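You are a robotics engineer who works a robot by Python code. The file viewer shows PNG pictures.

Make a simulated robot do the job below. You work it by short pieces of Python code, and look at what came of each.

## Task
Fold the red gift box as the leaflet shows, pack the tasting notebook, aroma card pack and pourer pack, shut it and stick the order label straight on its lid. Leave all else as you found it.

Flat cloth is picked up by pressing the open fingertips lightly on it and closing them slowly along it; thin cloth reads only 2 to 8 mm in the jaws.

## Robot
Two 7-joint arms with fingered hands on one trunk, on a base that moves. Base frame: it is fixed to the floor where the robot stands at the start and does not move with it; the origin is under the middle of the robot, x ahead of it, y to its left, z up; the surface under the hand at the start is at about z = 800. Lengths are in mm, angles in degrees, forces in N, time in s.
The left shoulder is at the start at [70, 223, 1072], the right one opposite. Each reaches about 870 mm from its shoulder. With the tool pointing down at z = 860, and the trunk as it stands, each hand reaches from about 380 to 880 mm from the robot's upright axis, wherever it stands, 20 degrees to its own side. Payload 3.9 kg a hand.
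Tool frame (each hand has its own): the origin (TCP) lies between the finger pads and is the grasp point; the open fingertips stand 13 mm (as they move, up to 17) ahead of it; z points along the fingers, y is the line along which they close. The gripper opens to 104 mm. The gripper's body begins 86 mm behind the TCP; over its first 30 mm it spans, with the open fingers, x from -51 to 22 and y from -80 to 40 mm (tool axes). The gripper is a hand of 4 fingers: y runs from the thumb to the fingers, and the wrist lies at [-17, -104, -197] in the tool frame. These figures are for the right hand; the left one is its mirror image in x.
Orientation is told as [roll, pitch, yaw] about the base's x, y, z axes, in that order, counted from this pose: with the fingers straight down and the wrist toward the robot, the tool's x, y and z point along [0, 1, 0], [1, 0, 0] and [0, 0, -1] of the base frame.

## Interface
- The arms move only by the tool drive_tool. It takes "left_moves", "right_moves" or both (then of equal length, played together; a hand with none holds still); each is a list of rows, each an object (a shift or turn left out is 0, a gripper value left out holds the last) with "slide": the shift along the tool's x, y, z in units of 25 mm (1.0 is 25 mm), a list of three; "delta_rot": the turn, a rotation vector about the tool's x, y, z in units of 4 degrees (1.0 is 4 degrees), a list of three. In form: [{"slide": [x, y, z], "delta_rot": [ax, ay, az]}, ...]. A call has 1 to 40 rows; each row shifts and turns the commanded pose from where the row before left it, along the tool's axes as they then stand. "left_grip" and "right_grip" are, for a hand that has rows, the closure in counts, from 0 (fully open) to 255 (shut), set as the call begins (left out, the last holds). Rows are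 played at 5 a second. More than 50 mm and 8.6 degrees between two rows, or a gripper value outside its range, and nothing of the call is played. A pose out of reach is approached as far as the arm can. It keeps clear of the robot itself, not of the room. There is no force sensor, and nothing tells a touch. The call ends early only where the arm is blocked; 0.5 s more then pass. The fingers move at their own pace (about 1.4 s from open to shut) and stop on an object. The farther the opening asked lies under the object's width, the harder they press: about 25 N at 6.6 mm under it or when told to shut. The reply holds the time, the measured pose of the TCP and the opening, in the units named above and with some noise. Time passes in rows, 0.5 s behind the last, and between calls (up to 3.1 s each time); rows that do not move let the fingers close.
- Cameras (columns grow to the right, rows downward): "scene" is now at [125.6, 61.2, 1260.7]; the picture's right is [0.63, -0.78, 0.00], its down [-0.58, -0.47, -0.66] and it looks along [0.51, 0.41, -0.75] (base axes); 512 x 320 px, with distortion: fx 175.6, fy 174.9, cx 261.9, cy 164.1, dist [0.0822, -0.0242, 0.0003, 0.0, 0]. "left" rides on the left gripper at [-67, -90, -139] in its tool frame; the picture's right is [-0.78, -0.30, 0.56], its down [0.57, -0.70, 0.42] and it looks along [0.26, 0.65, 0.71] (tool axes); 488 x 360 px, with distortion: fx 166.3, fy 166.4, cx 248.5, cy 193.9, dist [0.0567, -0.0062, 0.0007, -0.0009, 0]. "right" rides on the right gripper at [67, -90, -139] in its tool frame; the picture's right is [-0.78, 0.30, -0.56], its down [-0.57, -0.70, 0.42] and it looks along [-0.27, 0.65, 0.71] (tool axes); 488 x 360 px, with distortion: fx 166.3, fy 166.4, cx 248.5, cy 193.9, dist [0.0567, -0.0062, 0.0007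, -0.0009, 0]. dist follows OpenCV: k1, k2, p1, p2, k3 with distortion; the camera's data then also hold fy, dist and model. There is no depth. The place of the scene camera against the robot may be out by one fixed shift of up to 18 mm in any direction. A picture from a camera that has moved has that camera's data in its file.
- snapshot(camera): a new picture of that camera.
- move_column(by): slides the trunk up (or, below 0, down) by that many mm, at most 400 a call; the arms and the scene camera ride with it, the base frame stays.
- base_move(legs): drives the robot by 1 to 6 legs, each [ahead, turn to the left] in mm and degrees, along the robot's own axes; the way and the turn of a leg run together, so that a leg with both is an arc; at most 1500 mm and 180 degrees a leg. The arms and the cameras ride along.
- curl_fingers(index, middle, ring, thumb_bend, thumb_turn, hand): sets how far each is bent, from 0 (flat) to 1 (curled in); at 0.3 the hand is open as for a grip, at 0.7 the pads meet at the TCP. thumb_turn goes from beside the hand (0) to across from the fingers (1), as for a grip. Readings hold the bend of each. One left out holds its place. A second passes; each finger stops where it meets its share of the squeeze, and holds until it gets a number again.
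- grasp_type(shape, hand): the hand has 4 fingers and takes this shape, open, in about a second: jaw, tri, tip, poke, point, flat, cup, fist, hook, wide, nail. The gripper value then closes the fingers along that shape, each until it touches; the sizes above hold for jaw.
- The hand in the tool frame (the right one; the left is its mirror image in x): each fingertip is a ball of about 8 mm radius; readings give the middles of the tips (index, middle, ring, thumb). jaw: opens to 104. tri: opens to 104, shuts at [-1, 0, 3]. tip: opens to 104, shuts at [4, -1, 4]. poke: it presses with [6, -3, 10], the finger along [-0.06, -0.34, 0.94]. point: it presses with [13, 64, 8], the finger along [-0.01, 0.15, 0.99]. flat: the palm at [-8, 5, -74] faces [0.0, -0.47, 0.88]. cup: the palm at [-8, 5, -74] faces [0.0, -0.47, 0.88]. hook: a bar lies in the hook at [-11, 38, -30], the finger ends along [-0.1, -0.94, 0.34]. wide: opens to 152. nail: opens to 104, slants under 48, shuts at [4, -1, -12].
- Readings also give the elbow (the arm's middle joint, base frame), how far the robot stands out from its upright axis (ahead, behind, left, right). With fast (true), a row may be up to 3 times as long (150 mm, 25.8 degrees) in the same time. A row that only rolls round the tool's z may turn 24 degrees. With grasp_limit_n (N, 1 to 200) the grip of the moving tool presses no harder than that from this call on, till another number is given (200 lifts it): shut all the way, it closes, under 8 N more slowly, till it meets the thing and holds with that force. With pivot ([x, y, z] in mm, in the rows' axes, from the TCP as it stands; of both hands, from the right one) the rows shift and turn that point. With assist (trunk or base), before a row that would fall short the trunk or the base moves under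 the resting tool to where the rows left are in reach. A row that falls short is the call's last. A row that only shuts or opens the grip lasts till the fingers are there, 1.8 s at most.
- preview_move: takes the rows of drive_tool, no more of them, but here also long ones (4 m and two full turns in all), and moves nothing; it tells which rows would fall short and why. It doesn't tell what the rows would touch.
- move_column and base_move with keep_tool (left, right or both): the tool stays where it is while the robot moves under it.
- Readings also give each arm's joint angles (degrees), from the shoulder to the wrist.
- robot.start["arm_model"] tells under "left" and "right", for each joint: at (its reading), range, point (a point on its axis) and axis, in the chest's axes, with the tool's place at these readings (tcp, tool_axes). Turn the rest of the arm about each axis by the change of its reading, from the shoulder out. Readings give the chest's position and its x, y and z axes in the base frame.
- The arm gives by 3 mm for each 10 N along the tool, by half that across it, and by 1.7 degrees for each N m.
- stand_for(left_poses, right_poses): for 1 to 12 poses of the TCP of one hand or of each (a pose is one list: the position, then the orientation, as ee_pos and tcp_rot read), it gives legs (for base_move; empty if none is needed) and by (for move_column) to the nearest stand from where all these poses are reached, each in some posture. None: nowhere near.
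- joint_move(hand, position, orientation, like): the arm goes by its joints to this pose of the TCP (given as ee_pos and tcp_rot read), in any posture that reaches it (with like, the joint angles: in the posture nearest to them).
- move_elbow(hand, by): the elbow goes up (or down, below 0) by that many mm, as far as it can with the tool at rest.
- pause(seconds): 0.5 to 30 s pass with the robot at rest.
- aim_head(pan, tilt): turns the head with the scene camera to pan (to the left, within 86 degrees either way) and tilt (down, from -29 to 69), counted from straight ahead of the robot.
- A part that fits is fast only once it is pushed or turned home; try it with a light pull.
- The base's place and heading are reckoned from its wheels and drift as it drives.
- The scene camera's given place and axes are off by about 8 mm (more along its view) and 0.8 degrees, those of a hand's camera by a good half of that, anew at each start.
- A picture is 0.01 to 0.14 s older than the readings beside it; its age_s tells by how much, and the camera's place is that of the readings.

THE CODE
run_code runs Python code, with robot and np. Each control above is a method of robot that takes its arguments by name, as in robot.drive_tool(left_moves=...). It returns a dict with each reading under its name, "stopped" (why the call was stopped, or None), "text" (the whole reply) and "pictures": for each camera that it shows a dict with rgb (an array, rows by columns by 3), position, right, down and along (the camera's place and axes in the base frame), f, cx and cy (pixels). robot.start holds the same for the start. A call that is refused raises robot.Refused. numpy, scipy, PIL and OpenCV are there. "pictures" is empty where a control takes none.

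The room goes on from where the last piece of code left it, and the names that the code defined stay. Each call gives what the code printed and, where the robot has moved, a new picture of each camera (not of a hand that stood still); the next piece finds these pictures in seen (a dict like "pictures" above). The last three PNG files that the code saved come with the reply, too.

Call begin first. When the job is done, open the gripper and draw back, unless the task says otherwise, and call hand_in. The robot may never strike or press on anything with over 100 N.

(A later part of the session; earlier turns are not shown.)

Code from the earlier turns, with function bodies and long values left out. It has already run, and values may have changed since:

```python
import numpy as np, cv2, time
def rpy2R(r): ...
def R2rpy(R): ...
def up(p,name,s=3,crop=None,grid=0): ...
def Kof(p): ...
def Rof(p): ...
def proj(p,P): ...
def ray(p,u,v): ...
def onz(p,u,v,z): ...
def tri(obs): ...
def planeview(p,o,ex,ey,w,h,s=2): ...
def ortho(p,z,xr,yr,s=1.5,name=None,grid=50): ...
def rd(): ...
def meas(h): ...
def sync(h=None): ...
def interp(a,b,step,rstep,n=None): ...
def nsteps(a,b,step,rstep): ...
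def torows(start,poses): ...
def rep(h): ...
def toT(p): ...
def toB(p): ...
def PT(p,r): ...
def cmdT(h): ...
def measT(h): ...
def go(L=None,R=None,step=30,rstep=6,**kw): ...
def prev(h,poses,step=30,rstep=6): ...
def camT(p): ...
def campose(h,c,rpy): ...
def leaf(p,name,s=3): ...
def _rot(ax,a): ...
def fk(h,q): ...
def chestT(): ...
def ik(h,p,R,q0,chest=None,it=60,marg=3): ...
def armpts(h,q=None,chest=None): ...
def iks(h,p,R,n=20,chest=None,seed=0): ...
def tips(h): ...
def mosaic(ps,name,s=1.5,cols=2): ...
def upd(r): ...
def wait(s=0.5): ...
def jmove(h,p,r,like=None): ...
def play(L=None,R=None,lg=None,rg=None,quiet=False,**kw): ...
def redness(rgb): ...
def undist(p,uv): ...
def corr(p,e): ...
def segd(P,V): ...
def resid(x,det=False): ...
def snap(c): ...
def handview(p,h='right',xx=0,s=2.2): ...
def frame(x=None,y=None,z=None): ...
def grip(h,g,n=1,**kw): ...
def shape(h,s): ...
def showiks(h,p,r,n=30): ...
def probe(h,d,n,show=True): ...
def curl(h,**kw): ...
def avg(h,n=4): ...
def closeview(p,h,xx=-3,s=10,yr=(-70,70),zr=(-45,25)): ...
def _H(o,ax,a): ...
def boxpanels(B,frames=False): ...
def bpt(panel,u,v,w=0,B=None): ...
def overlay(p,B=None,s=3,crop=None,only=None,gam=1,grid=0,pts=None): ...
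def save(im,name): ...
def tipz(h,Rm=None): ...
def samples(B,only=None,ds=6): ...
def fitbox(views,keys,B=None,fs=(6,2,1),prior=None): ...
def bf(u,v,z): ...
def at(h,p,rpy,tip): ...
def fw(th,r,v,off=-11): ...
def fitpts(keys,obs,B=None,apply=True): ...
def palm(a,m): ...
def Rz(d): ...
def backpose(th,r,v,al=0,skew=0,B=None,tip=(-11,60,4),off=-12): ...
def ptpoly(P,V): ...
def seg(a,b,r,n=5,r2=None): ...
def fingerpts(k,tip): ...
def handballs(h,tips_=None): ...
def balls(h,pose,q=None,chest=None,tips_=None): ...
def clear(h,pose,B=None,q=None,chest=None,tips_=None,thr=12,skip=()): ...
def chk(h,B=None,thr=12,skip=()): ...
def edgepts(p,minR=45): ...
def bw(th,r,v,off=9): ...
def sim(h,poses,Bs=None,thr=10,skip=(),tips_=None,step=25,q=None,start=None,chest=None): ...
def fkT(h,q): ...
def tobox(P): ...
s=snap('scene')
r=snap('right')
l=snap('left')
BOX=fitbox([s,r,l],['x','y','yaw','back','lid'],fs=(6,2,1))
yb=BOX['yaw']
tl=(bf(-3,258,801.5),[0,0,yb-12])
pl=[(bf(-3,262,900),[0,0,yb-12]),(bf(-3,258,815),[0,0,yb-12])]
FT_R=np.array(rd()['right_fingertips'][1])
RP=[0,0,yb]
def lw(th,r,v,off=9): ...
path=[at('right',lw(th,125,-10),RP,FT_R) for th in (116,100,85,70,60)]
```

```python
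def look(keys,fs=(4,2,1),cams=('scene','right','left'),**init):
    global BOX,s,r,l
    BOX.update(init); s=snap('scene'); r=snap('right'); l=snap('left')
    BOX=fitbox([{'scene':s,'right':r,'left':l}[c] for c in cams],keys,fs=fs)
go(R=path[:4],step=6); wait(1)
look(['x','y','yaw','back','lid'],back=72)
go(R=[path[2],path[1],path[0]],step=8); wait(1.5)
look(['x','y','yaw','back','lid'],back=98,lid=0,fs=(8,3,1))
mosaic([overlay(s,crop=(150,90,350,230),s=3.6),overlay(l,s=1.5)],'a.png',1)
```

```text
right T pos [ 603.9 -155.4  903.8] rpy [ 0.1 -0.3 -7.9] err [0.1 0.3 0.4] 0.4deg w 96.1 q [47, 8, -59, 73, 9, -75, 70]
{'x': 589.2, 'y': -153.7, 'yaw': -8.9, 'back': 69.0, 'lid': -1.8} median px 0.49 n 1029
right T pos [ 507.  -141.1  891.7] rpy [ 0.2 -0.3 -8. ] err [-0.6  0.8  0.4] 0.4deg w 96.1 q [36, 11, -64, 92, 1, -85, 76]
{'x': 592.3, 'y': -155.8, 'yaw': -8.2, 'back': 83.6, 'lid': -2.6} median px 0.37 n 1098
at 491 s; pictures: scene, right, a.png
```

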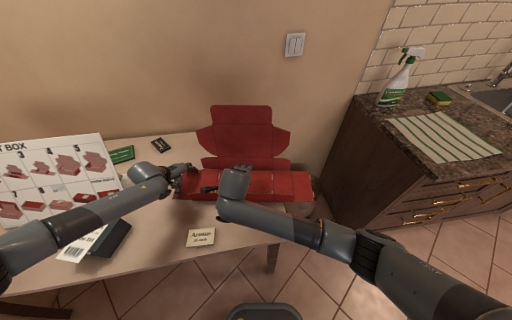

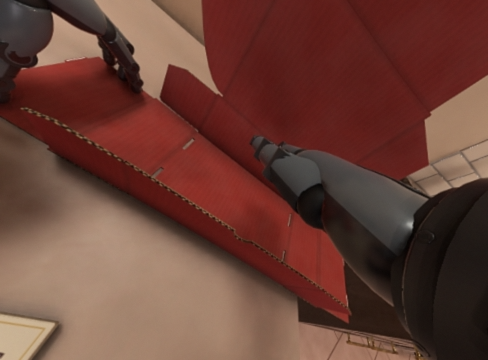

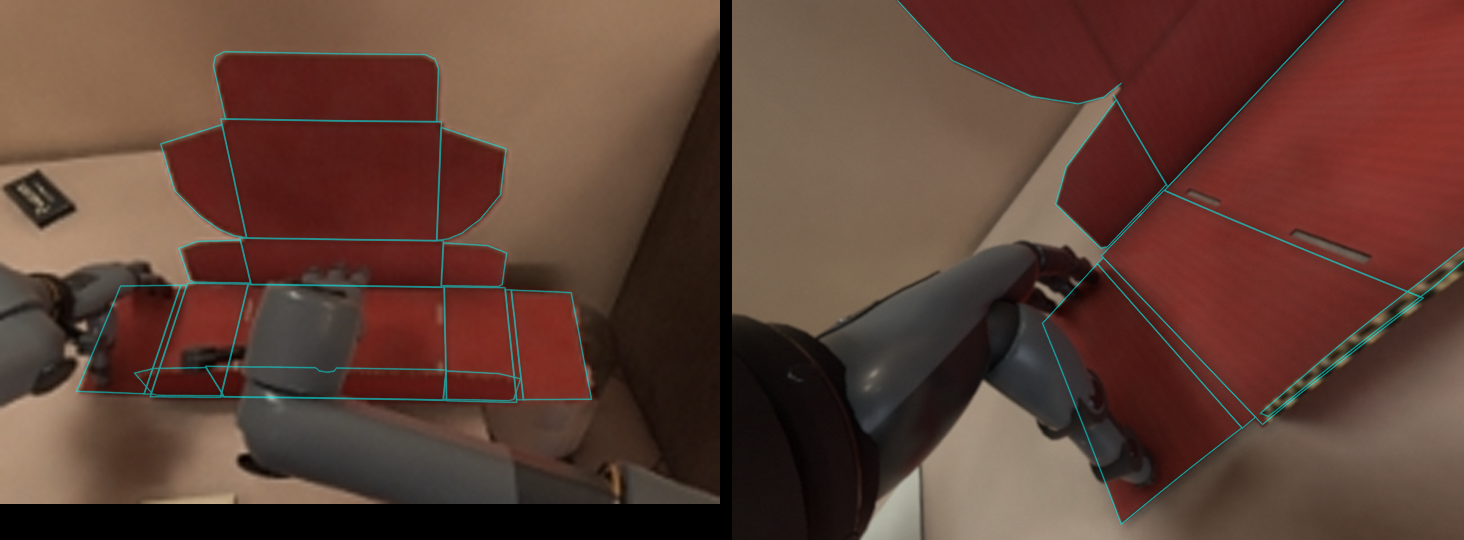

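```python
BOX.update(back=83,lid=-1)
go(R=[(bf(-130,-60,930),[0,0,yb]),(bf(-120,-250,930),[0,-10,yb+30]),(bf(-20,-330,930),[0,-25,yb+70])],step=25)
shape('right','point'); wait(); PT_R=np.array(rd()['right_fingertips'][0]); print(rd()['right_fingertips'])
upd(robot.move_column(by=-130,keep_tool='both')); rep('left'); rep('right')
def ear(name,phi,r=60,h=42,off=-9,B=None):
    s_=1 if name[-1]=='L' else -1; u=(84.3+h)*(1 if name[0]=='b' else -1)
    return bpt(name,u,s_*(127.5+r),off,dict(B or BOX,**{name:phi}))
phis=(0,20,45,70,90,110,132); yaws=(85,85,80,75,70,68,65)
path=[at('right',ear('bearR',0,115,50,-22),[0,-25,yb+85],PT_R),at('right',ear('bearR',0,62,42,-20),[0,-25,yb+85],PT_R)]+[at('right',ear('bearR',f),[0,-25,yb+y],PT_R) for f,y in zip(phis,yaws)]
Bs=[BOX,BOX]+[dict(BOX,bearR=f) for f in phis]
sim('right',path,Bs,thr=8)
```

```text
right T pos [ 525.3 -476.4  929. ] rpy [  0.1 -25.1  61.9] err [-0.4  3.2 -1. ] 0.2deg w 96.1 q [31, 67, -40, 86, 134, -50, -78]
[[12.6, 62.0, 0.5], [-10.8, -7.0, -56.2], [-30.1, -9.7, -60.1], [18.8, 30.6, -26.1]]
left T pos [627.9  99.2 809.7] rpy [  0.2  -1.5 -20.1] err [ 2.6 -1.3  8.2] 1.5deg w 121.3 q [35, 77, -54, 103, 57, -37, 32]
right T pos [ 525.4 -476.3  929.4] rpy [  0.  -25.   61.9] err [-0.3  3.3 -0.6] 0.1deg w 96.2 q [38, 80, -37, 97, 138, -51, -65]
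  0 [55, 29, -8, 36, 91, -89, -87] ikerr 39 elb [275, -519, 1034] {}
  1 [56, 25, -10, 36, 91, -84, -86] ikerr 35 elb [282, -499, 1029] {'f0-bearR': 6}
  2 [56, 25, -10, 36, 91, -84, -86] ikerr 18 elb [282, -499, 1028] {'f0-bearR': -4}
  3 [58, 25, -10, 32, 91, -85, -88] ikerr 0 elb [287, -495, 1037] {'f0-bearR': 0}
  4 [40, 28, -9, 64, 90, -79, -71] ikerr 0 elb [225, -526, 968] {'f0-bearR': 0}
  5 [31, 28, -10, 80, 86, -73, -61] ikerr 0 elb [189, -531, 939] {'f0-bearR': 0}
  6 [26, 27, -12, 89, 80, -67, -53] ikerr 0 elb [167, -529, 923] {'f0-bearR': 0}
  7 [25, 26, -14, 91, 76, -64, -49] ikerr 0 elb [165, -522, 917] {'f0-bearR': 1}
  8 [25, 24, -16, 92, 71, -60, -44] ikerr 0 elb [168, -511, 913] {'f0-bearR': 1}
at 500 s; pictures: scene, right
```

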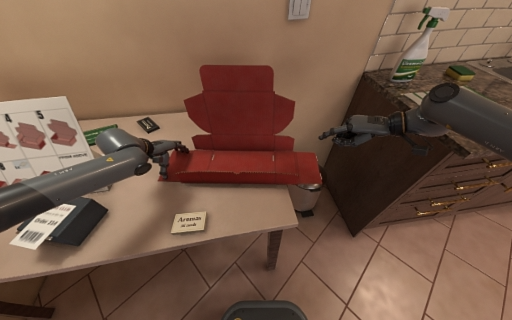

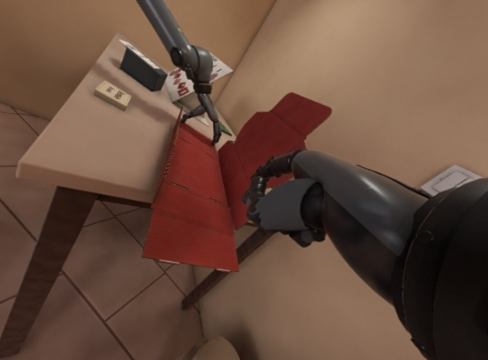

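```python
yaws=(66,66,66,66,66,66,64)
path=[at('right',ear('bearR',0,105,48,-8),[0,-25,yb+66],PT_R),at('right',ear('bearR',0,100,44,-22),[0,-25,yb+66],PT_R),at('right',ear('bearR',0,66,42,-24),[0,-25,yb+66],PT_R)]+[at('right',ear('bearR',f,64),[0,-25,yb+y],PT_R) for f,y in zip(phis[1:],yaws[1:])]
Bs=[BOX]*3+[dict(BOX,bearR=f) for f in phis[1:]]
sim('right',path,Bs,thr=8); print(prev('right',path)[:150])
```

```text
0 [49, 51, -45, 63, 127, -53, -73] ikerr 0 elb [217, -602, 1047] {}
  1 [51, 47, -45, 57, 126, -54, -75] ikerr 0 elb [233, -586, 1045] {}
  2 [52, 46, -47, 59, 125, -50, -72] ikerr 0 elb [238, -579, 1043] {'f0-bearR': 5}
  3 [47, 54, -48, 75, 125, -44, -67] ikerr 0 elb [204, -612, 1046] {'f0-bearR': -3}
  4 [44, 58, -50, 85, 124, -39, -63] ikerr 0 elb [187, -627, 1052] {'f0-bearR': 0}
  5 [44, 61, -53, 91, 122, -34, -58] ikerr 0 elb [181, -633, 1058] {'f0-bearR': 0}
  6 [46, 61, -56, 94, 119, -30, -54] ikerr 0 elb [185, -632, 1061] {'f0-bearR': 0}
  7 [48, 59, -59, 95, 116, -28, -50] ikerr 0 elb [196, -625, 1062] {'f0-bearR': 1}
  8 [52, 57, -64, 95, 111, -22, -42] ikerr 0 elb [210, -616, 1067] {'f0-bearR': 1}
every row is in reach
right fingertips at the last pose, as now bent (base frame): [[663.0, -34.0, 852.0], [663.0, -124.0, 873.0], [680.0, -134.0, 876
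at 500 s; pictures: scene
```

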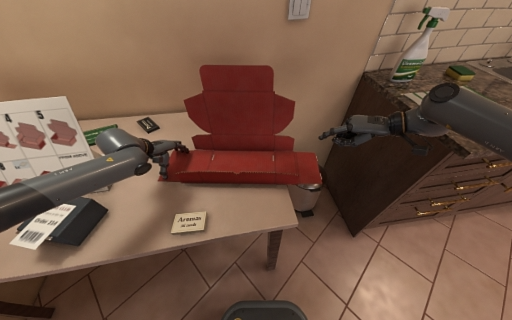

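```python
go(R=path[:3],step=15); go(R=path[3:6],step=7)
look(['x','y','yaw','back'],bearR=70)
mosaic([overlay(s,crop=(200,100,360,210),s=4.6),overlay(r,s=2.5,crop=(100,60,400,280))],'a.png',1)
```

```text
right T pos [ 656.8 -414.1  816.8] rpy [ -0.1 -24.8  57.9] err [-0.8  3.8  1.8] 0.2deg w 96.2 q [51, 45, -45, 60, 123, -50, -71]
right T pos [ 585.1 -370.9  826.4] rpy [  0.1 -25.2  57.6] err [2.1 0.2 1.5] 0.3deg w 96.2 q [44, 60, -52, 92, 121, -34, -58]
{'x': 585.4, 'y': -129.6, 'yaw': -9.9, 'back': 91.6} median px 2.36 n 1311
at 507 s; pictures: scene, right, a.png
```

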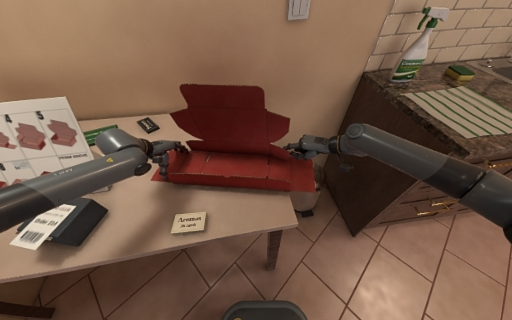

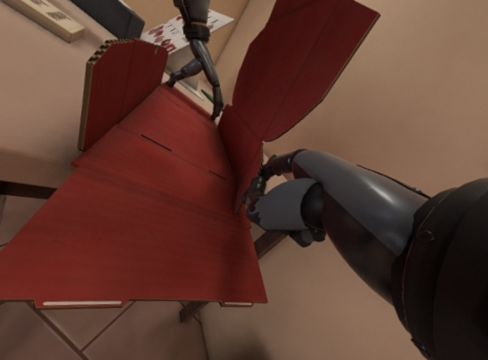

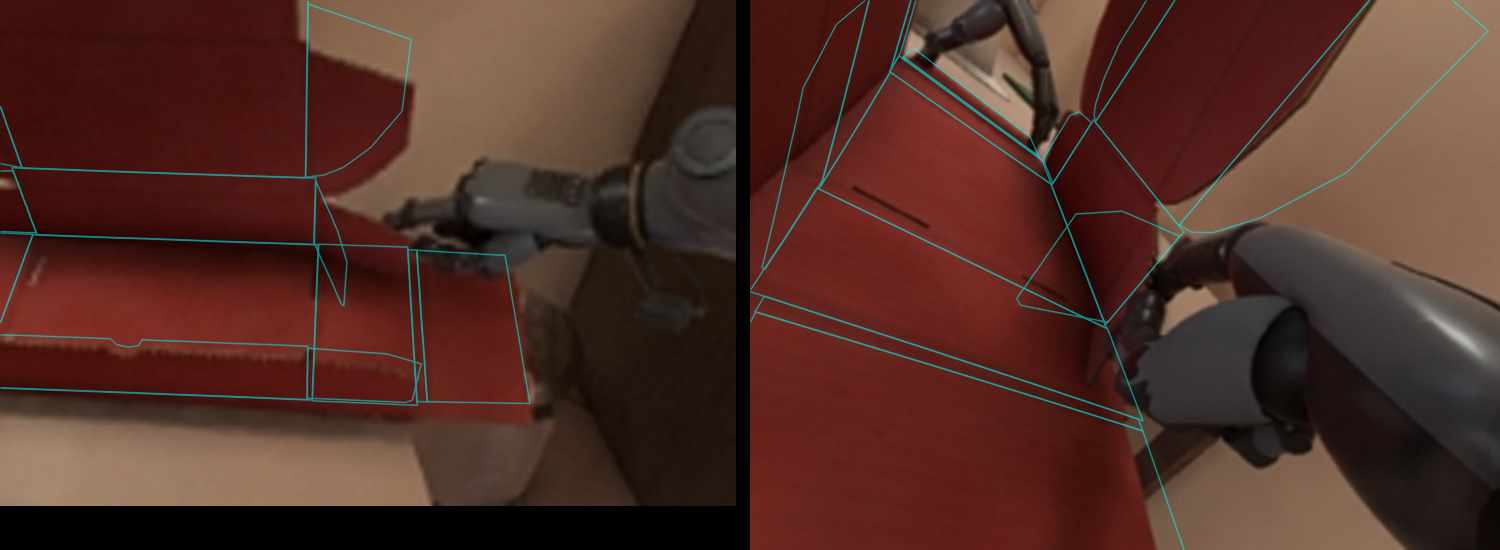

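```python
look(['x','y','yaw','back','lid'],x=580,y=-138,yaw=-11,back=106,bearR=25,fs=(6,3,1))
i1=[overlay(s,crop=(200,100,360,210),s=4.6),overlay(r,s=2.5,crop=(100,60,400,280))]
p,Rm=cmdT('right'); go(R=[(p+[25,-45,5],Rm),(p+[25,-85,15],Rm)],step=10); wait(1)
look(['x','y','yaw','back','lid'],fs=(6,3,1)); rep('left')
mosaic(i1+[overlay(s,crop=(200,100,360,210),s=4.6),overlay(r,s=2.5,crop=(100,60,400,280))],'a.png',1)
```

```text
{'x': 579.0, 'y': -130.4, 'yaw': -12.2, 'back': 104.2, 'lid': -3.7} median px 0.61 n 1228
right T pos [ 608.9 -453.8  840.5] rpy [  0.1 -25.1  57.8] err [0.9 2.4 0.6] 0.1deg w 96.2 q [44, 59, -44, 76, 127, -49, -68]
{'x': 577.2, 'y': -131.9, 'yaw': -12.5, 'back': 100.6, 'lid': -2.0} median px 0.34 n 1156
left T pos [627.2  99.5 809.6] rpy [  0.4  -1.3 -19.9] err [ 1.9 -0.9  8.1] 1.4deg w 121.8 q [35, 77, -54, 103, 56, -37, 32]
at 510 s; pictures: scene, right, a.png
```

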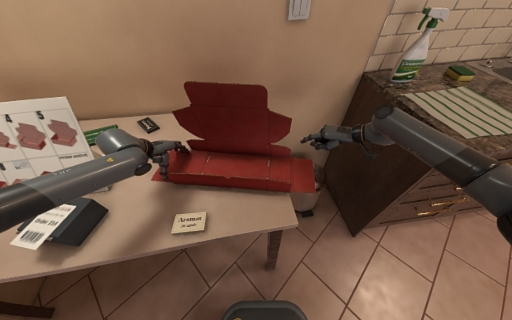

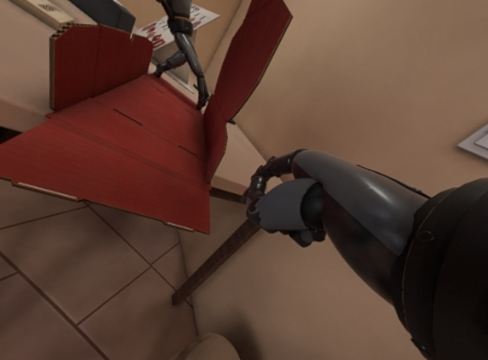

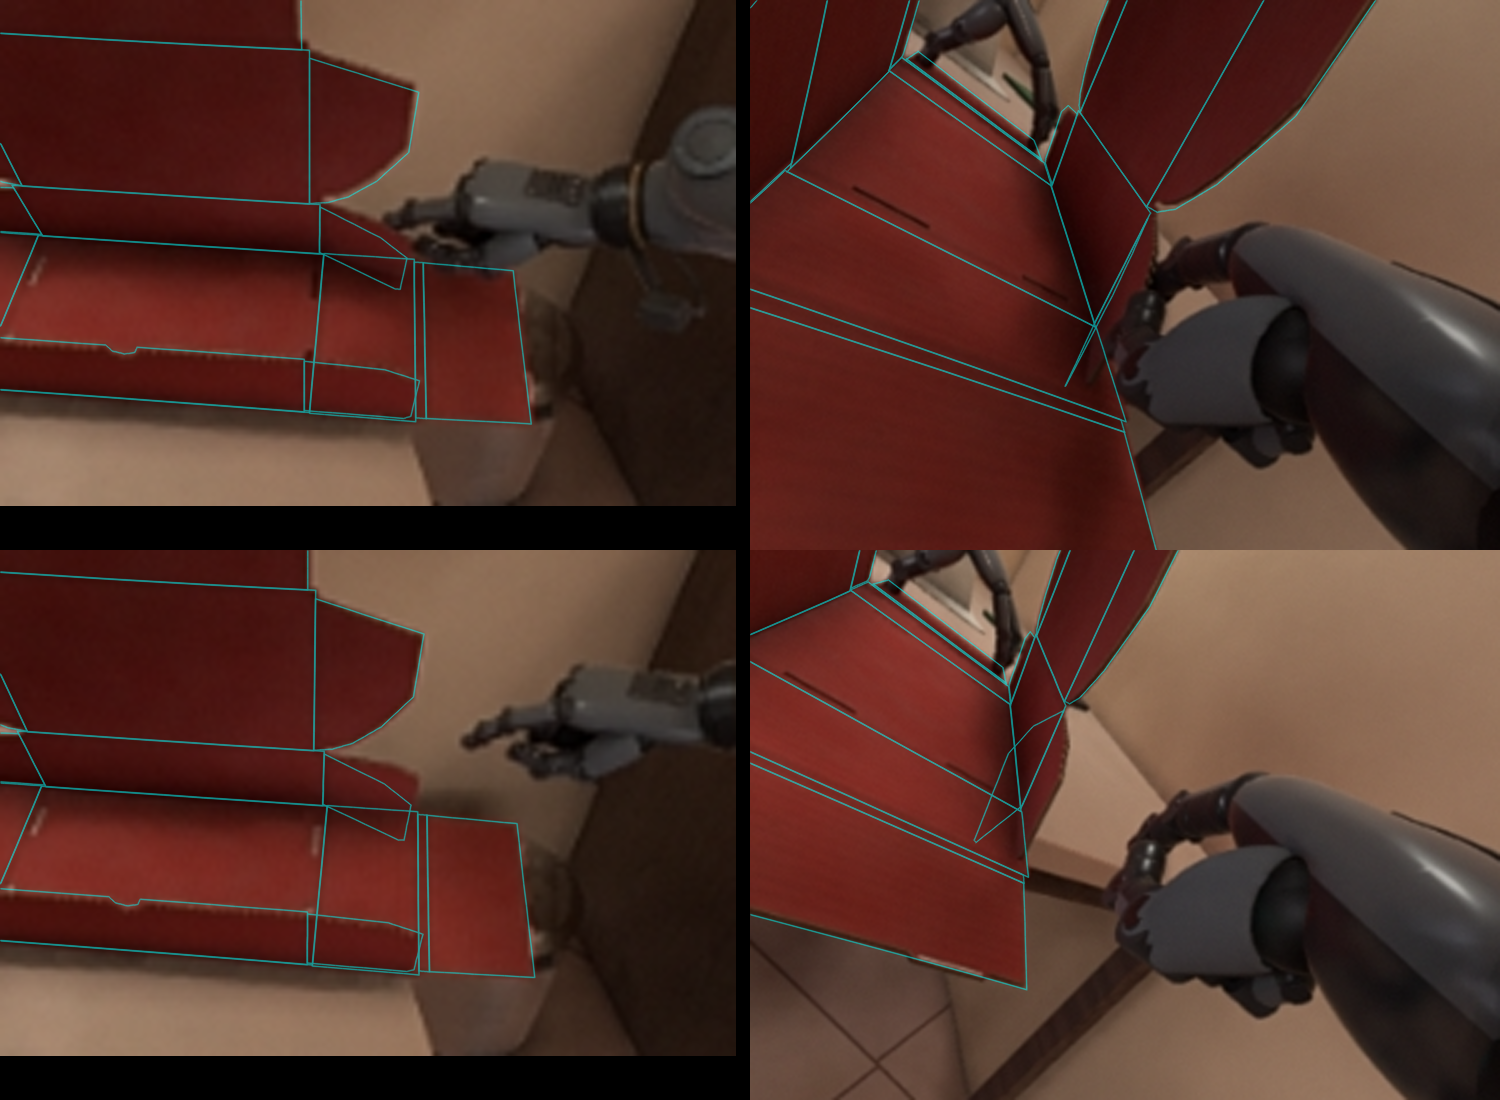

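```python
BOX.update(bearR=3); yb=BOX['yaw']
curl('right',thumb_turn=0,thumb_bend=1)
p,Rm=cmdT('left')
pl=[(p+[0,0,40],Rm),(bf(-25,250,925),[0,0,yb-50]),(bf(-35,150,925),[0,0,yb-90]),(bf(-35,35,915),[0,0,yb-90]),(bf(-25,35,835),[0,0,yb-90]),(bf(20,35,822),[0,0,yb-90])]
sim('left',pl,thr=10); print(prev('left',pl)[:100])
```

```text
right [0.29, 1.0, 1.0, 1.0, 0.43] [[12.6, 63.0, -0.4], [-10.8, -7.0, -56.2], [-30.1, -9.7, -60.1], [33.7, 36.4, -40.5]]
  0 [38, 80, -53, 105, 63, -41, 30] ikerr 0 elb [221, 297, 1114] {'f0-bearL': 9}
  1 [46, 83, -44, 93, 114, -60, -42] ikerr 0 elb [230, 295, 1148] {}
  2 [55, 68, -45, 88, 117, -82, -68] ikerr 0 elb [287, 251, 1120] {}
  3 [57, 61, -49, 97, 110, -74, -54] ikerr 0 elb [310, 223, 1106] {'wrist-tuck': 9}
  4 [53, 55, -53, 91, 106, -69, -60] ikerr 0 elb [313, 208, 1074] {'wrist-tuck': 7, 'wrist-lid': 8, 'wrist-wingL': 5}
  5 [58, 46, -54, 75, 106, -72, -66] ikerr 0 elb [337, 165, 1068] {'flange-lid': -16, 'flange-wingL': -14, 'wrist-lid': -27, 'wrist-tuck': -14, 'wrist-wingL': -39, 'f2-back': 5, 'f2-lid': 2, 'palm-lid': -9, 'fore-lid': -8, 'fore-tuck': -11, 'fore-wingL': 2}
every row is in reach
left fingertips at the last pose, as now bent (base frame): [[600.0, 33.0, 824
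at 512 s; pictures: scene, right
```

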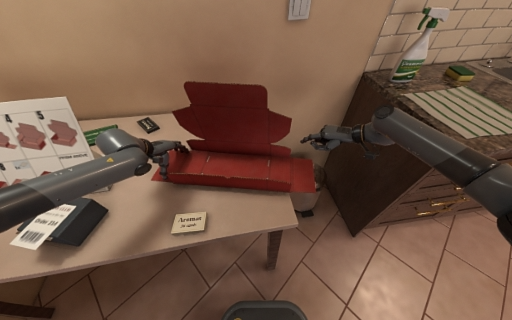

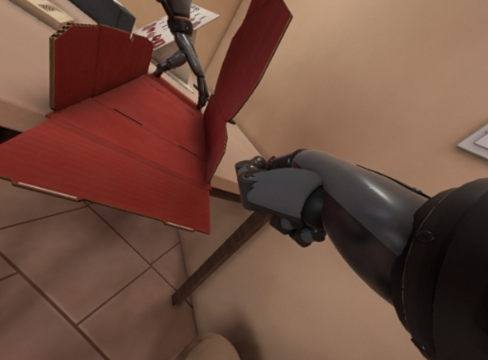

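```python
go(L=pl[:5],step=20); go(L=pl[5],step=6); go(L=(bf(20,35,801.5),[0,0,yb-90]),step=4)
look(['x','y','yaw','back','lid'],back=90,fs=(6,3,1))
mosaic([overlay(s,crop=(150,50,360,210),s=3.5),overlay(r,s=1.5)],'a.png',1)
```

```text
left T pos [561.5 -93.1 833.6] rpy [ 1.000e-01  0.000e+00 -1.024e+02] err [ 1.2 -0.8 -1.4] 0.1deg w 121.4 q [52, 55, -52, 92, 104, -70, -59]
left T pos [ 605.  -105.   822.6] rpy [ 1.000e-01  0.000e+00 -1.024e+02] err [ 0.7 -3.   0.6] 0.1deg w 121.4 q [56, 46, -52, 76, 104, -73, -65]
left T pos [ 604.3 -103.   808.8] rpy [   0.6   -1.1 -102.5] err [ 0.  -1.   7.3] 1.3deg w 122.7 q [55, 45, -52, 74, 104, -72, -68]
{'x': 577.7, 'y': -133.2, 'yaw': -12.4, 'back': 92.1, 'lid': -2.9} median px 0.40 n 887
at 522 s; pictures: scene, right, left, a.png
```

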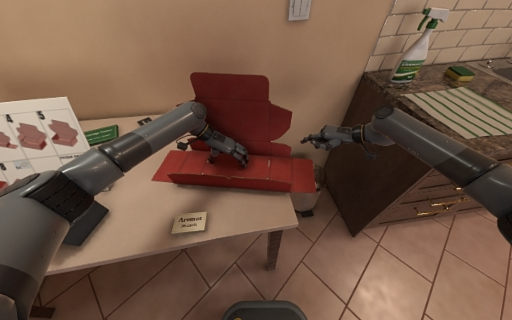

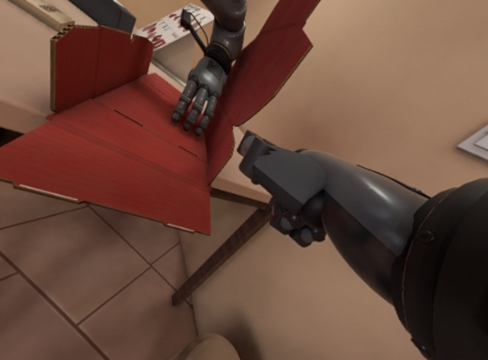

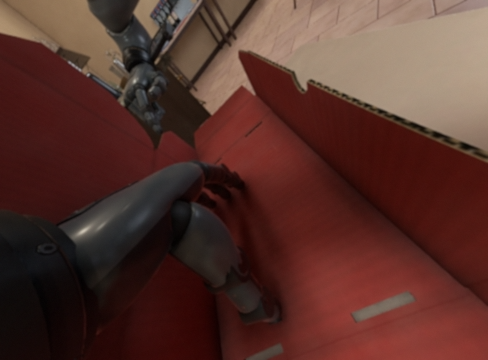

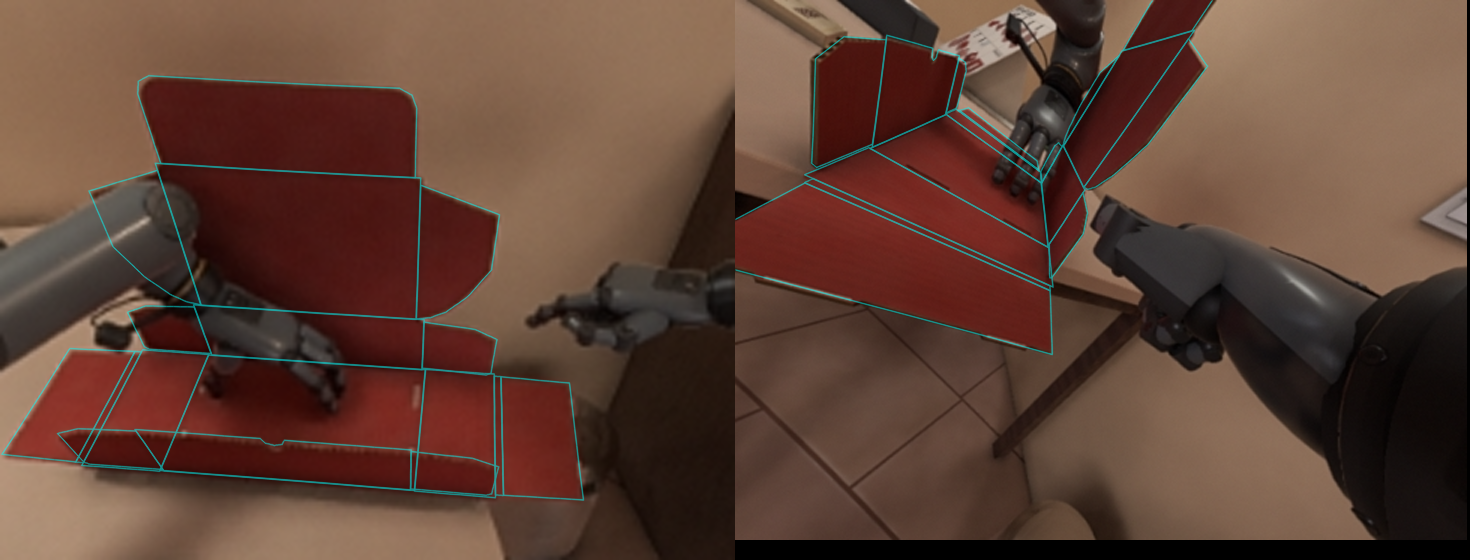

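```python
go(L=[(bf(20,35,815),[0,0,yb-90]),(bf(35,35,815),[0,0,yb-90])],step=5); go(L=(bf(35,35,801.5),[0,0,yb-90]),step=4)
look(['x','y','yaw','back','lid'],back=87,fs=(4,2,1))
yb=BOX['yaw']; PT_R=np.array(rd()['right_fingertips'][0])
phis=(20,40,65,90,110,130)
path=[at('right',ear('bearR',0,105,44,-8),[0,-25,yb+74],PT_R),at('right',ear('bearR',0,100,40,-22),[0,-25,yb+74],PT_R),at('right',ear('bearR',0,62,36,-24),[0,-25,yb+74],PT_R)]+[at('right',ear('bearR',f,60,36),[0,-25,yb+y],PT_R) for f,y in zip(phis,(74,72,70,68,66,64))]
Bs=[BOX]*3+[dict(BOX,bearR=f) for f in phis]
sim('right',path,Bs,thr=8); tx=prev('right',path); print(tx[:100])
```

```text
left T pos [ 620.5 -108.4  813.6] rpy [   0.     0.  -102.5] err [ 1.1 -1.9 -1.4] 0.0deg w 121.7 q [58, 42, -52, 69, 103, -74, -68]
left T pos [ 620.2 -107.4  808.6] rpy [   0.6   -1.  -102.1] err [ 0.8 -0.8  7.1] 1.2deg w 122.3 q [57, 41, -51, 68, 103, -73, -70]
{'x': 578.7, 'y': -134.1, 'yaw': -12.6, 'back': 88.5, 'lid': -4.0} median px 0.59 n 1059
  0 [44, 55, -44, 73, 127, -51, -73] ikerr 0 elb [193, -617, 1045] {}
  1 [46, 52, -44, 67, 126, -53, -74] ikerr 0 elb [208, -604, 1042] {}
  2 [48, 49, -47, 68, 124, -49, -71] ikerr 0 elb [219, -592, 1038] {}
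  3 [43, 55, -48, 81, 124, -43, -67] ikerr 0 elb [191, -617, 1042] {'f0-bearR': 1}
  4 [41, 59, -50, 90, 122, -36, -62] ikerr 0 elb [174, -631, 1048] {'f0-bearR': 1}
  5 [42, 63, -54, 98, 118, -28, -54] ikerr 0 elb [167, -639, 1058] {'f0-bearR': 1}
  6 [46, 64, -62, 104, 110, -20, -43] ikerr 0 elb [174, -639, 1071] {'f0-bearR': 1}
  7 [53, 64, -73, 106, 99, -11, -29] ikerr 0 elb [191, -634, 1088] {'f0-bearR': 1}
  8 [53, 61, -77, 105, 72, -7, -1] ikerr 0 elb [200, -625, 1079] {'f0-bearR': 1}
every row is in reach
right fingertips at the last pose, as now bent (base frame): [[634.0, -27.0, 8
at 525 s; pictures: scene, left
```

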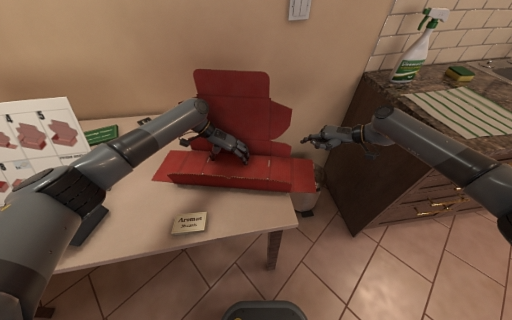

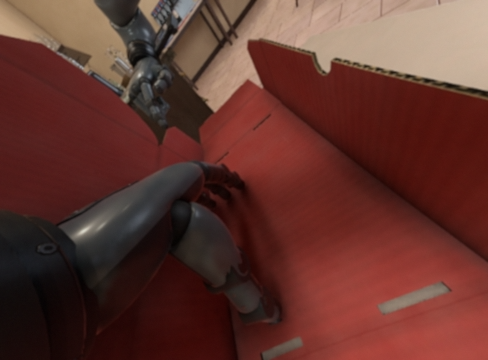

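```python
path=path[:3]+[at('right',ear('bearR',f,60,36),[0,pt,yb+y],PT_R) for f,y,pt in zip(phis,(74,72,70,70,70,70),(-22,-18,-14,-10,-8,-8))]
go(R=path[:3],step=15); go(R=path[3:5],step=6)
look(['x','y','yaw','back','lid'],bearR=40)
mosaic([overlay(s,crop=(200,100,360,210),s=4.6),overlay(l,s=3,crop=(80,20,330,190))],'a.png',1)
```

```text
right T pos [ 625.9 -396.   812.8] rpy [ -0.1 -25.1  61.2] err [-1.8  2.9  2.4] 0.3deg w 48.5 q [48, 50, -47, 70, 124, -48, -70]
right T pos [ 571.7 -376.   819.5] rpy [  0.1 -18.2  59. ] err [-0.5  2.6  0.5] 0.4deg w 48.5 q [48, 63, -58, 94, 116, -35, -50]
{'x': 579.3, 'y': -131.5, 'yaw': -12.9, 'back': 90.0, 'lid': -5.4} median px 0.63 n 1316
at 530 s; pictures: scene, right, a.png
```

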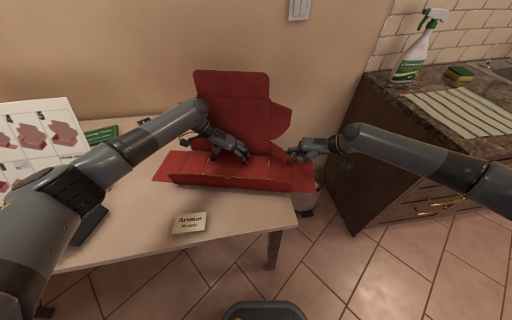

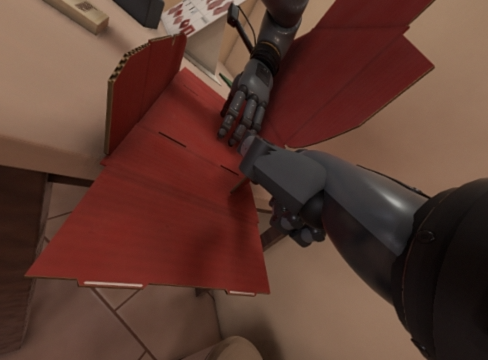

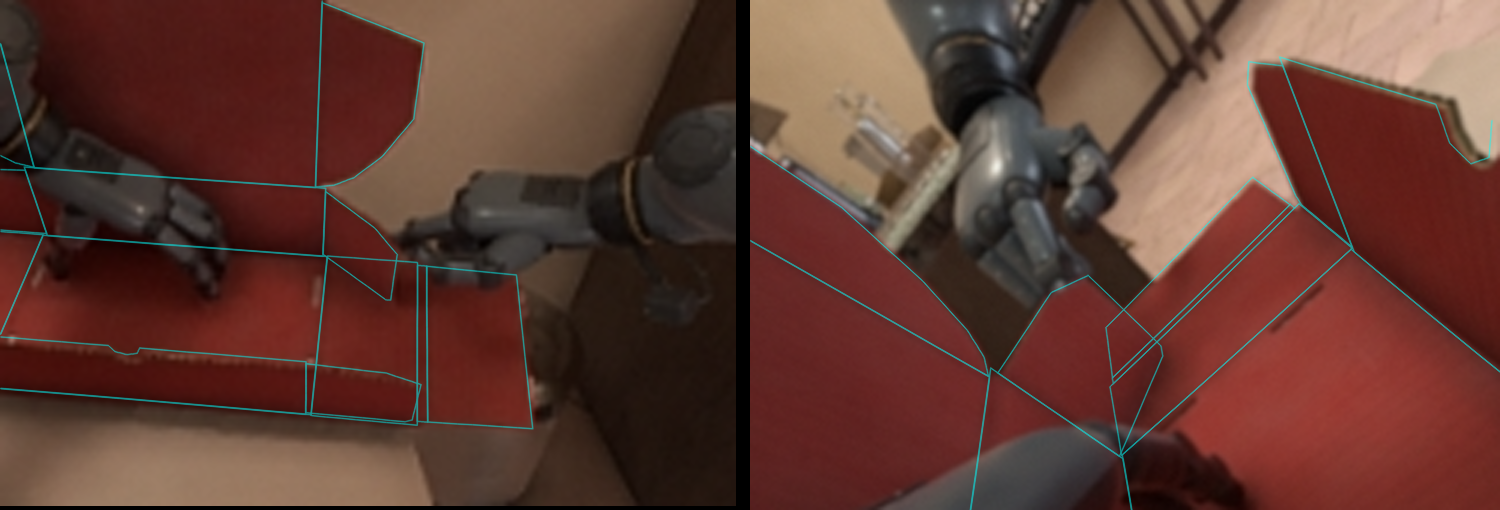

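```python
go(R=path[5:],step=6); wait(1)
look(['x','y','yaw','back','lid'],bearR=128)
i1=[overlay(s,crop=(200,100,360,210),s=4.6),overlay(l,s=3,crop=(80,20,330,190))]
go(R=[at('right',ear('bearR',f,62,40,-11),[0,-10,yb+70],PT_R) for f in (110,90,65)]+[at('right',bf(10,-225,870),[0,-10,yb+70],PT_R)],step=10); wait(1)
look(['x','y','yaw','back','lid'],bearR=90)
mosaic(i1+[overlay(s,crop=(200,100,360,210),s=4.6),overlay(l,s=3,crop=(80,20,330,190))],'a.png',1)
```

```text
right T pos [ 566.9 -292.9  831.7] rpy [ 0.1 -8.  57.3] err [-0.5  1.3  1.5] 0.1deg w 48.9 q [63, 58, -74, 102, 88, -32, -12]
{'x': 574.6, 'y': -142.3, 'yaw': -12.5, 'back': 82.6, 'lid': 3.5} median px 0.68 n 923
right T pos [ 511.5 -419.9  858.2] rpy [-0.2 -9.8 57.3] err [-1.6  3.3 -0.5] 0.3deg w 48.7 q [52, 80, -62, 111, 111, -36, -37]
{'x': 576.6, 'y': -132.9, 'yaw': -12.7, 'back': 90.9, 'lid': -9.3} median px 0.52 n 1033
at 540 s; pictures: scene, right, a.png
```

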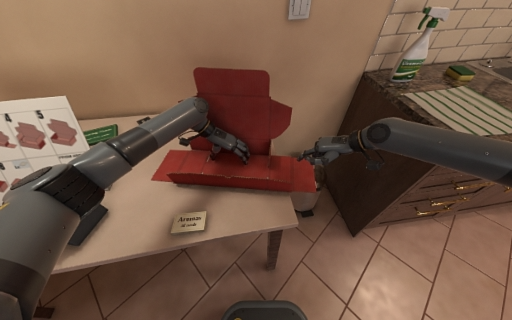

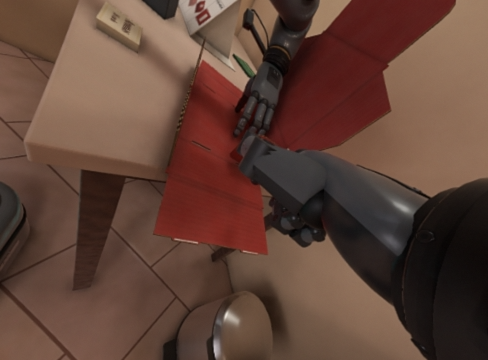

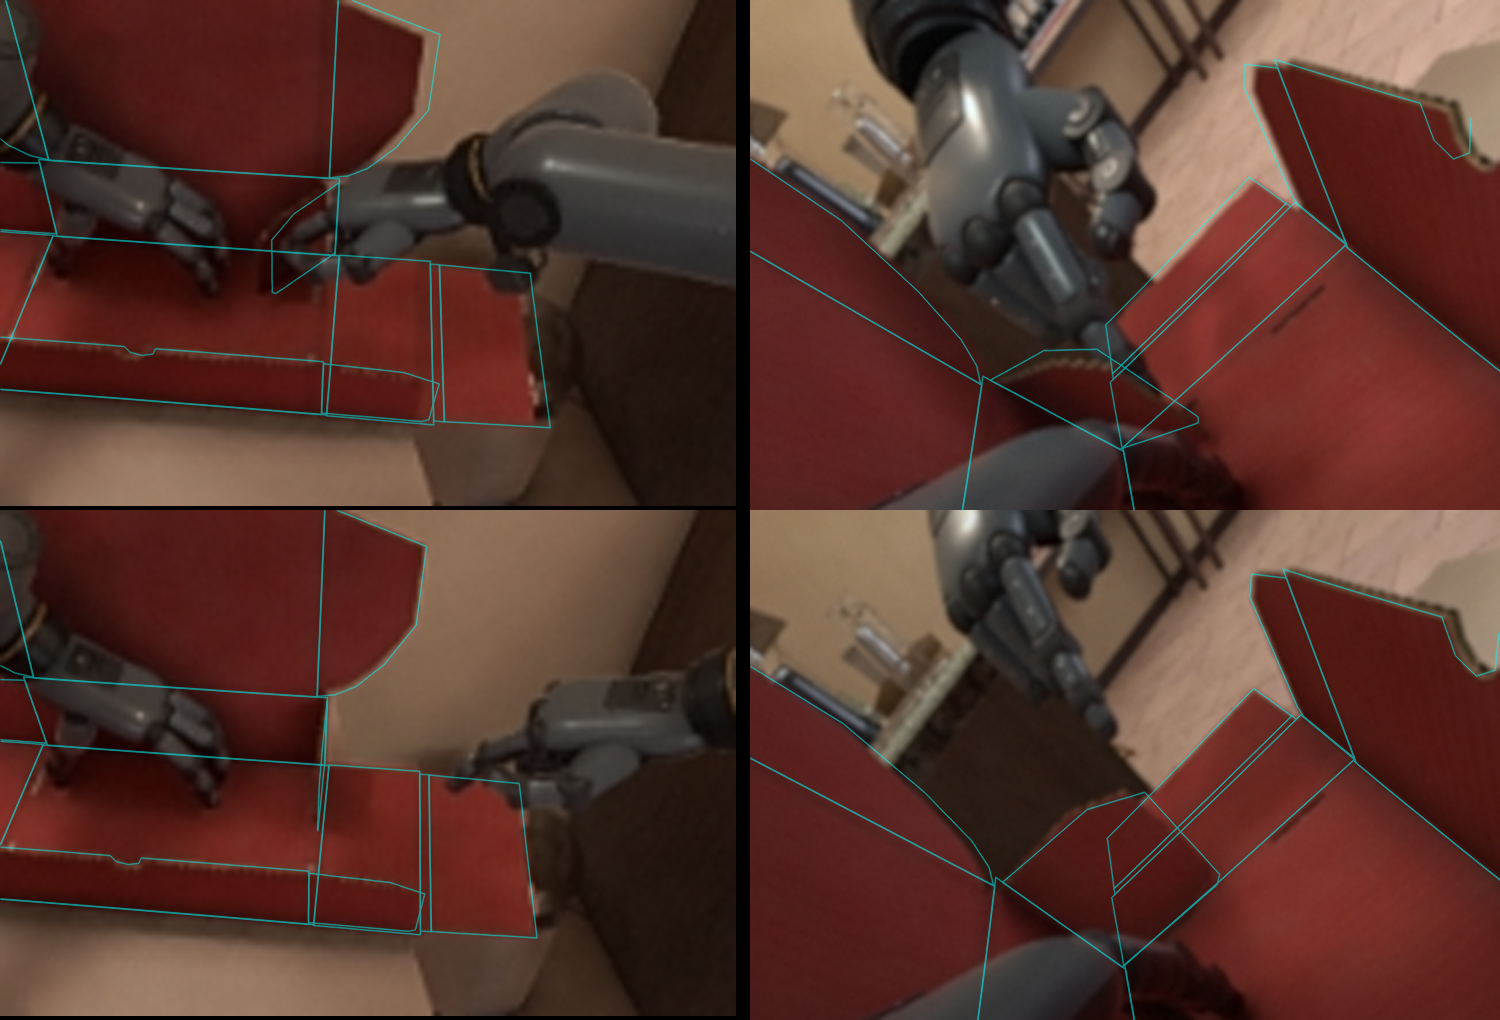

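```python
BOX.update(x=578,y=-132.5,yaw=-12.7,back=86,lid=-3)
yb=BOX['yaw']
path=[at('right',bf(-40,-245,900),[0,-10,yb+62],PT_R),at('right',bf(-120,-225,895),[0,-10,yb+55],PT_R),at('right',ear('fearR',0,62,36,-24),[0,-10,yb+50],PT_R)]+[at('right',ear('fearR',f,60,36),[0,-8,yb+y],PT_R) for f,y in zip(phis,(52,55,60,62,62,62))]
Bs=[BOX]*3+[dict(BOX,fearR=f) for f in phis]
sim('right',path,Bs,thr=8); tx=prev('right',path); print(tx[:100])
```

```text
0 [51, 95, -66, 130, 98, -25, -15] ikerr 0 elb [82, -682, 1186] {}
  1 [-1, -20, 4, 141, 20, -111, -46] ikerr 6 elb [60, -304, 867] {}
  2 [-15, -20, -9, 137, 13, -92, -46] ikerr 0 elb [-2, -290, 871] {}
  3 [-4, -18, -4, 130, 14, -96, -44] ikerr 0 elb [45, -308, 864] {'f0-fearR': 1}
  4 [2, -17, -1, 125, 17, -97, -44] ikerr 0 elb [71, -319, 864] {'f0-fearR': 1}
  5 [9, -15, 1, 119, 21, -98, -46] ikerr 0 elb [100, -331, 867] {'f0-fearR': 1}
  6 [12, -15, 0, 115, 20, -97, -45] ikerr 0 elb [113, -329, 872] {'f0-fearR': 1}
  7 [12, -16, -3, 114, 18, -95, -44] ikerr 0 elb [112, -322, 874] {'f0-fearR': 1, 'thumb-fearR': 7}
  8 [10, -18, -6, 114, 16, -94, -43] ikerr 0 elb [106, -312, 874] {'f0-fearR': 1, 'thumb-front': 7, 'thumb-fearR': 2}
every row is in reach
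right fingertips at the last pose, as now bent (base frame): [[562.0, -33.0, 8
at 540 s; pictures: scene
```

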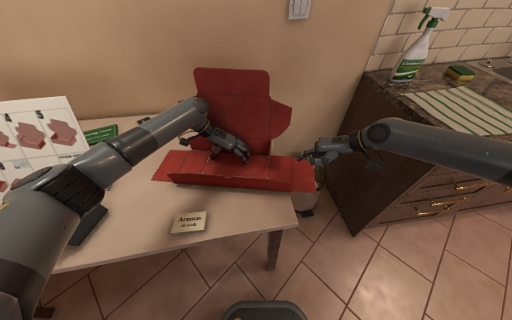

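```python
path=[at('right',bf(-40,-255,890),[0,-12,yb+80],PT_R),at('right',bf(-112,-240,870),[0,-15,yb+85],PT_R),at('right',ear('fearR',0,62,36,-20),[0,-15,yb+85],PT_R)]+[at('right',ear('fearR',f,60,36),[0,-10,yb+y],PT_R) for f,y in zip(phis,(84,82,78,74,70,68))]
c,C=chestT()
for dz in (0,70):
    ch=(c+[0,0,dz],C); q=ik('right',*cmdT('right'),rd()['right_joint angles'],chest=ch)[0]
    print(dz); sim('right',path,Bs,thr=8,q=q,chest=ch)
print(ik('left',*cmdT('left'),rd()['left_joint angles'],chest=ch))
```

```text
0
  0 [47, 85, -55, 112, 127, -44, -56] ikerr 0 elb [112, -678, 1150] {}
  1 [40, 90, -54, 122, 132, -38, -65] ikerr 0 elb [84, -684, 1156] {}
  2 [43, 81, -61, 121, 119, -33, -55] ikerr 0 elb [119, -675, 1121] {}
  3 [50, 77, -65, 118, 112, -37, -46] ikerr 0 elb [143, -667, 1124] {'f0-fearR': 1}
  4 [51, 75, -65, 115, 110, -36, -43] ikerr 0 elb [154, -662, 1120] {'f0-fearR': 1}
  5 [54, 73, -68, 115, 103, -33, -33] ikerr 0 elb [168, -655, 1118] {'f0-fearR': 1}
  6 [57, 70, -72, 116, 92, -29, -19] ikerr 0 elb [181, -648, 1117] {'f0-fearR': 1}
  7 [58, 68, -76, 118, 76, -27, -1] ikerr 0 elb [188, -644, 1113] {'f0-fearR': 1}
  8 [56, 66, -76, 119, 64, -28, 11] ikerr 0 elb [192, -639, 1101] {'f0-fearR': 1, 'thumb-fearR': 2}
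70
  0 [42, 79, -57, 107, 124, -40, -61] ikerr 0 elb [123, -673, 1183] {}
  1 [34, 82, -57, 116, 127, -36, -69] ikerr 0 elb [97, -680, 1183] {}
  2 [38, 73, -64, 114, 116, -31, -61] ikerr 0 elb [129, -665, 1150] {}
  3 [46, 71, -68, 111, 109, -33, -51] ikerr 0 elb [154, -657, 1158] {'f0-fearR': 1}
  4 [47, 69, -69, 108, 108, -32, -48] ikerr 0 elb [164, -651, 1155] {'f0-fearR': 1}
  5 [50, 66, -72, 108, 101, -29, -39] ikerr 0 elb [177, -644, 1154] {'f0-fearR': 1}
  6 [53, 64, -77, 109, 89, -24, -23] ikerr 0 elb [190, -636, 1154] {'f0-fearR': 1}
  7 [53, 63, -80, 111, 70, -21, -3] ikerr 0 elb [195, -631, 1148] {'f0-fearR': 1}
  8 [50, 60, -78, 112, 57, -23, 9] ikerr 0 elb [193, -626, 1129] {'f0-fearR': 1, 'thumb-fearR': 2}
(array([ 55.87018235,  34.24669939, -54.73288333,  56.28078261,
       102.14012513, -69.84954029, -77.59563743]), np.float64(0.014686620354601334), np.float64(0.001797910355031644))
at 540 s; pictures: none, as the robot has not moved
```

```python
print(prev('right',path)[:30])
go(R=path[:3],step=15); go(R=path[3:5],step=6)
BOX['fearR']=40; s=snap('scene'); l=snap('left')
mosaic([overlay(s,crop=(200,115,360,215),s=4.6),overlay(l,s=2.5,crop=(110,0,410,185))],'a.png',1)
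```

```text
every row is in reach
right fi
right T pos [ 423.3 -351.9  820.3] rpy [ -0.2 -14.9  72. ] err [-1.3  3.5  1.3] 0.4deg w 48.7 q [42, 80, -62, 122, 117, -32, -54]
right T pos [ 471.3 -354.   830.9] rpy [ -0.2 -10.   69.4] err [-2.   3.3  1.1] 0.2deg w 48.7 q [50, 74, -64, 115, 108, -36, -42]
at 546 s; pictures: scene, right, a.png
```

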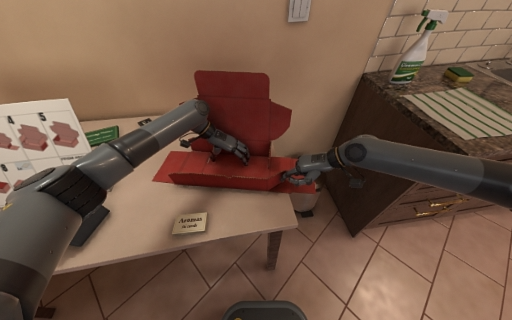

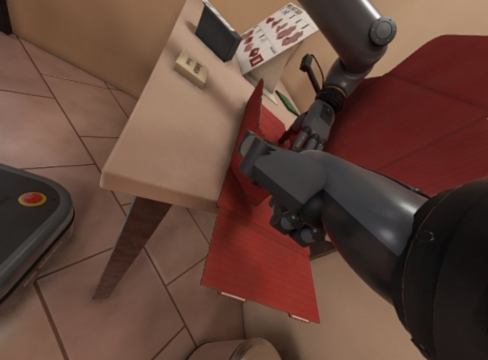

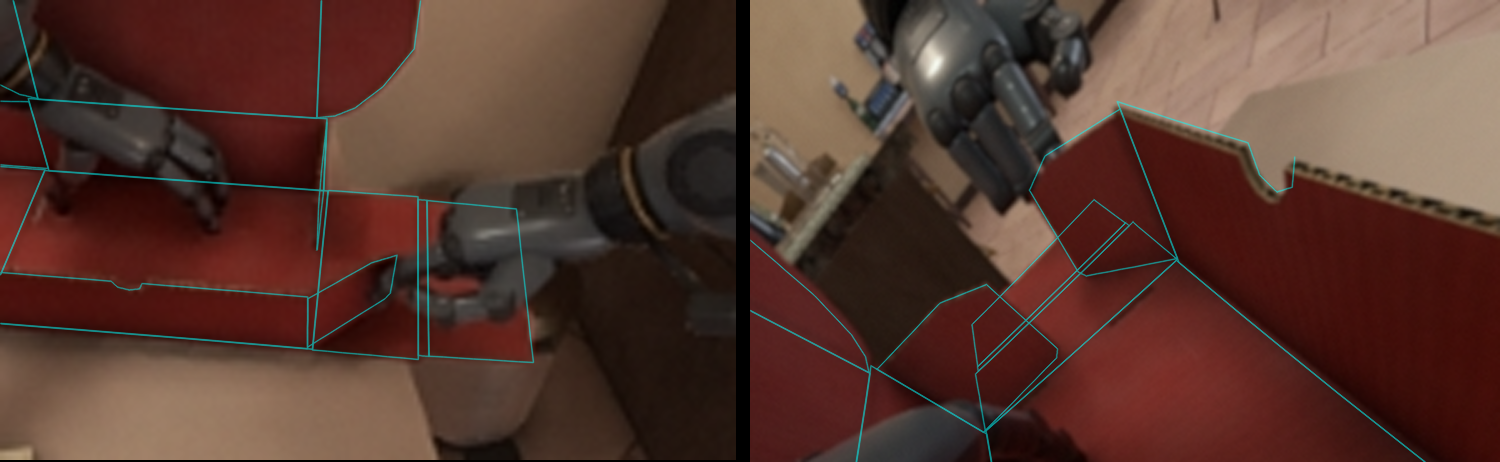

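```python
go(R=path[5:],step=6); wait(1)
BOX['fearR']=128; s=snap('scene'); l=snap('left')
i1=[overlay(s,crop=(200,115,360,215),s=4.6),overlay(l,s=2.5,crop=(110,0,410,185))]
go(R=[at('right',ear('fearR',f,62,40,-11),[0,-10,yb+72],PT_R) for f in (110,90,68)]+[at('right',bf(-30,-230,880),[0,-10,yb+75],PT_R)],step=10); wait(1)
BOX['fearR']=90; s=snap('scene'); l=snap('left')
mosaic(i1+[overlay(s,crop=(200,115,360,215),s=4.6),overlay(l,s=2.5,crop=(110,0,410,185))],'a.png',1)
```

```text
right T pos [ 495.4 -273.8  834.7] rpy [ -0.2 -10.   55.6] err [-1.   2.3  2.8] 0.3deg w 49.0 q [52, 64, -72, 119, 63, -30, 9]
right T pos [ 479.3 -407.3  869.3] rpy [  0.  -10.3  62.3] err [-1.2  3.7  0.6] 0.3deg w 48.8 q [50, 83, -61, 116, 115, -36, -42]
at 555 s; pictures: scene, right, a.png
```

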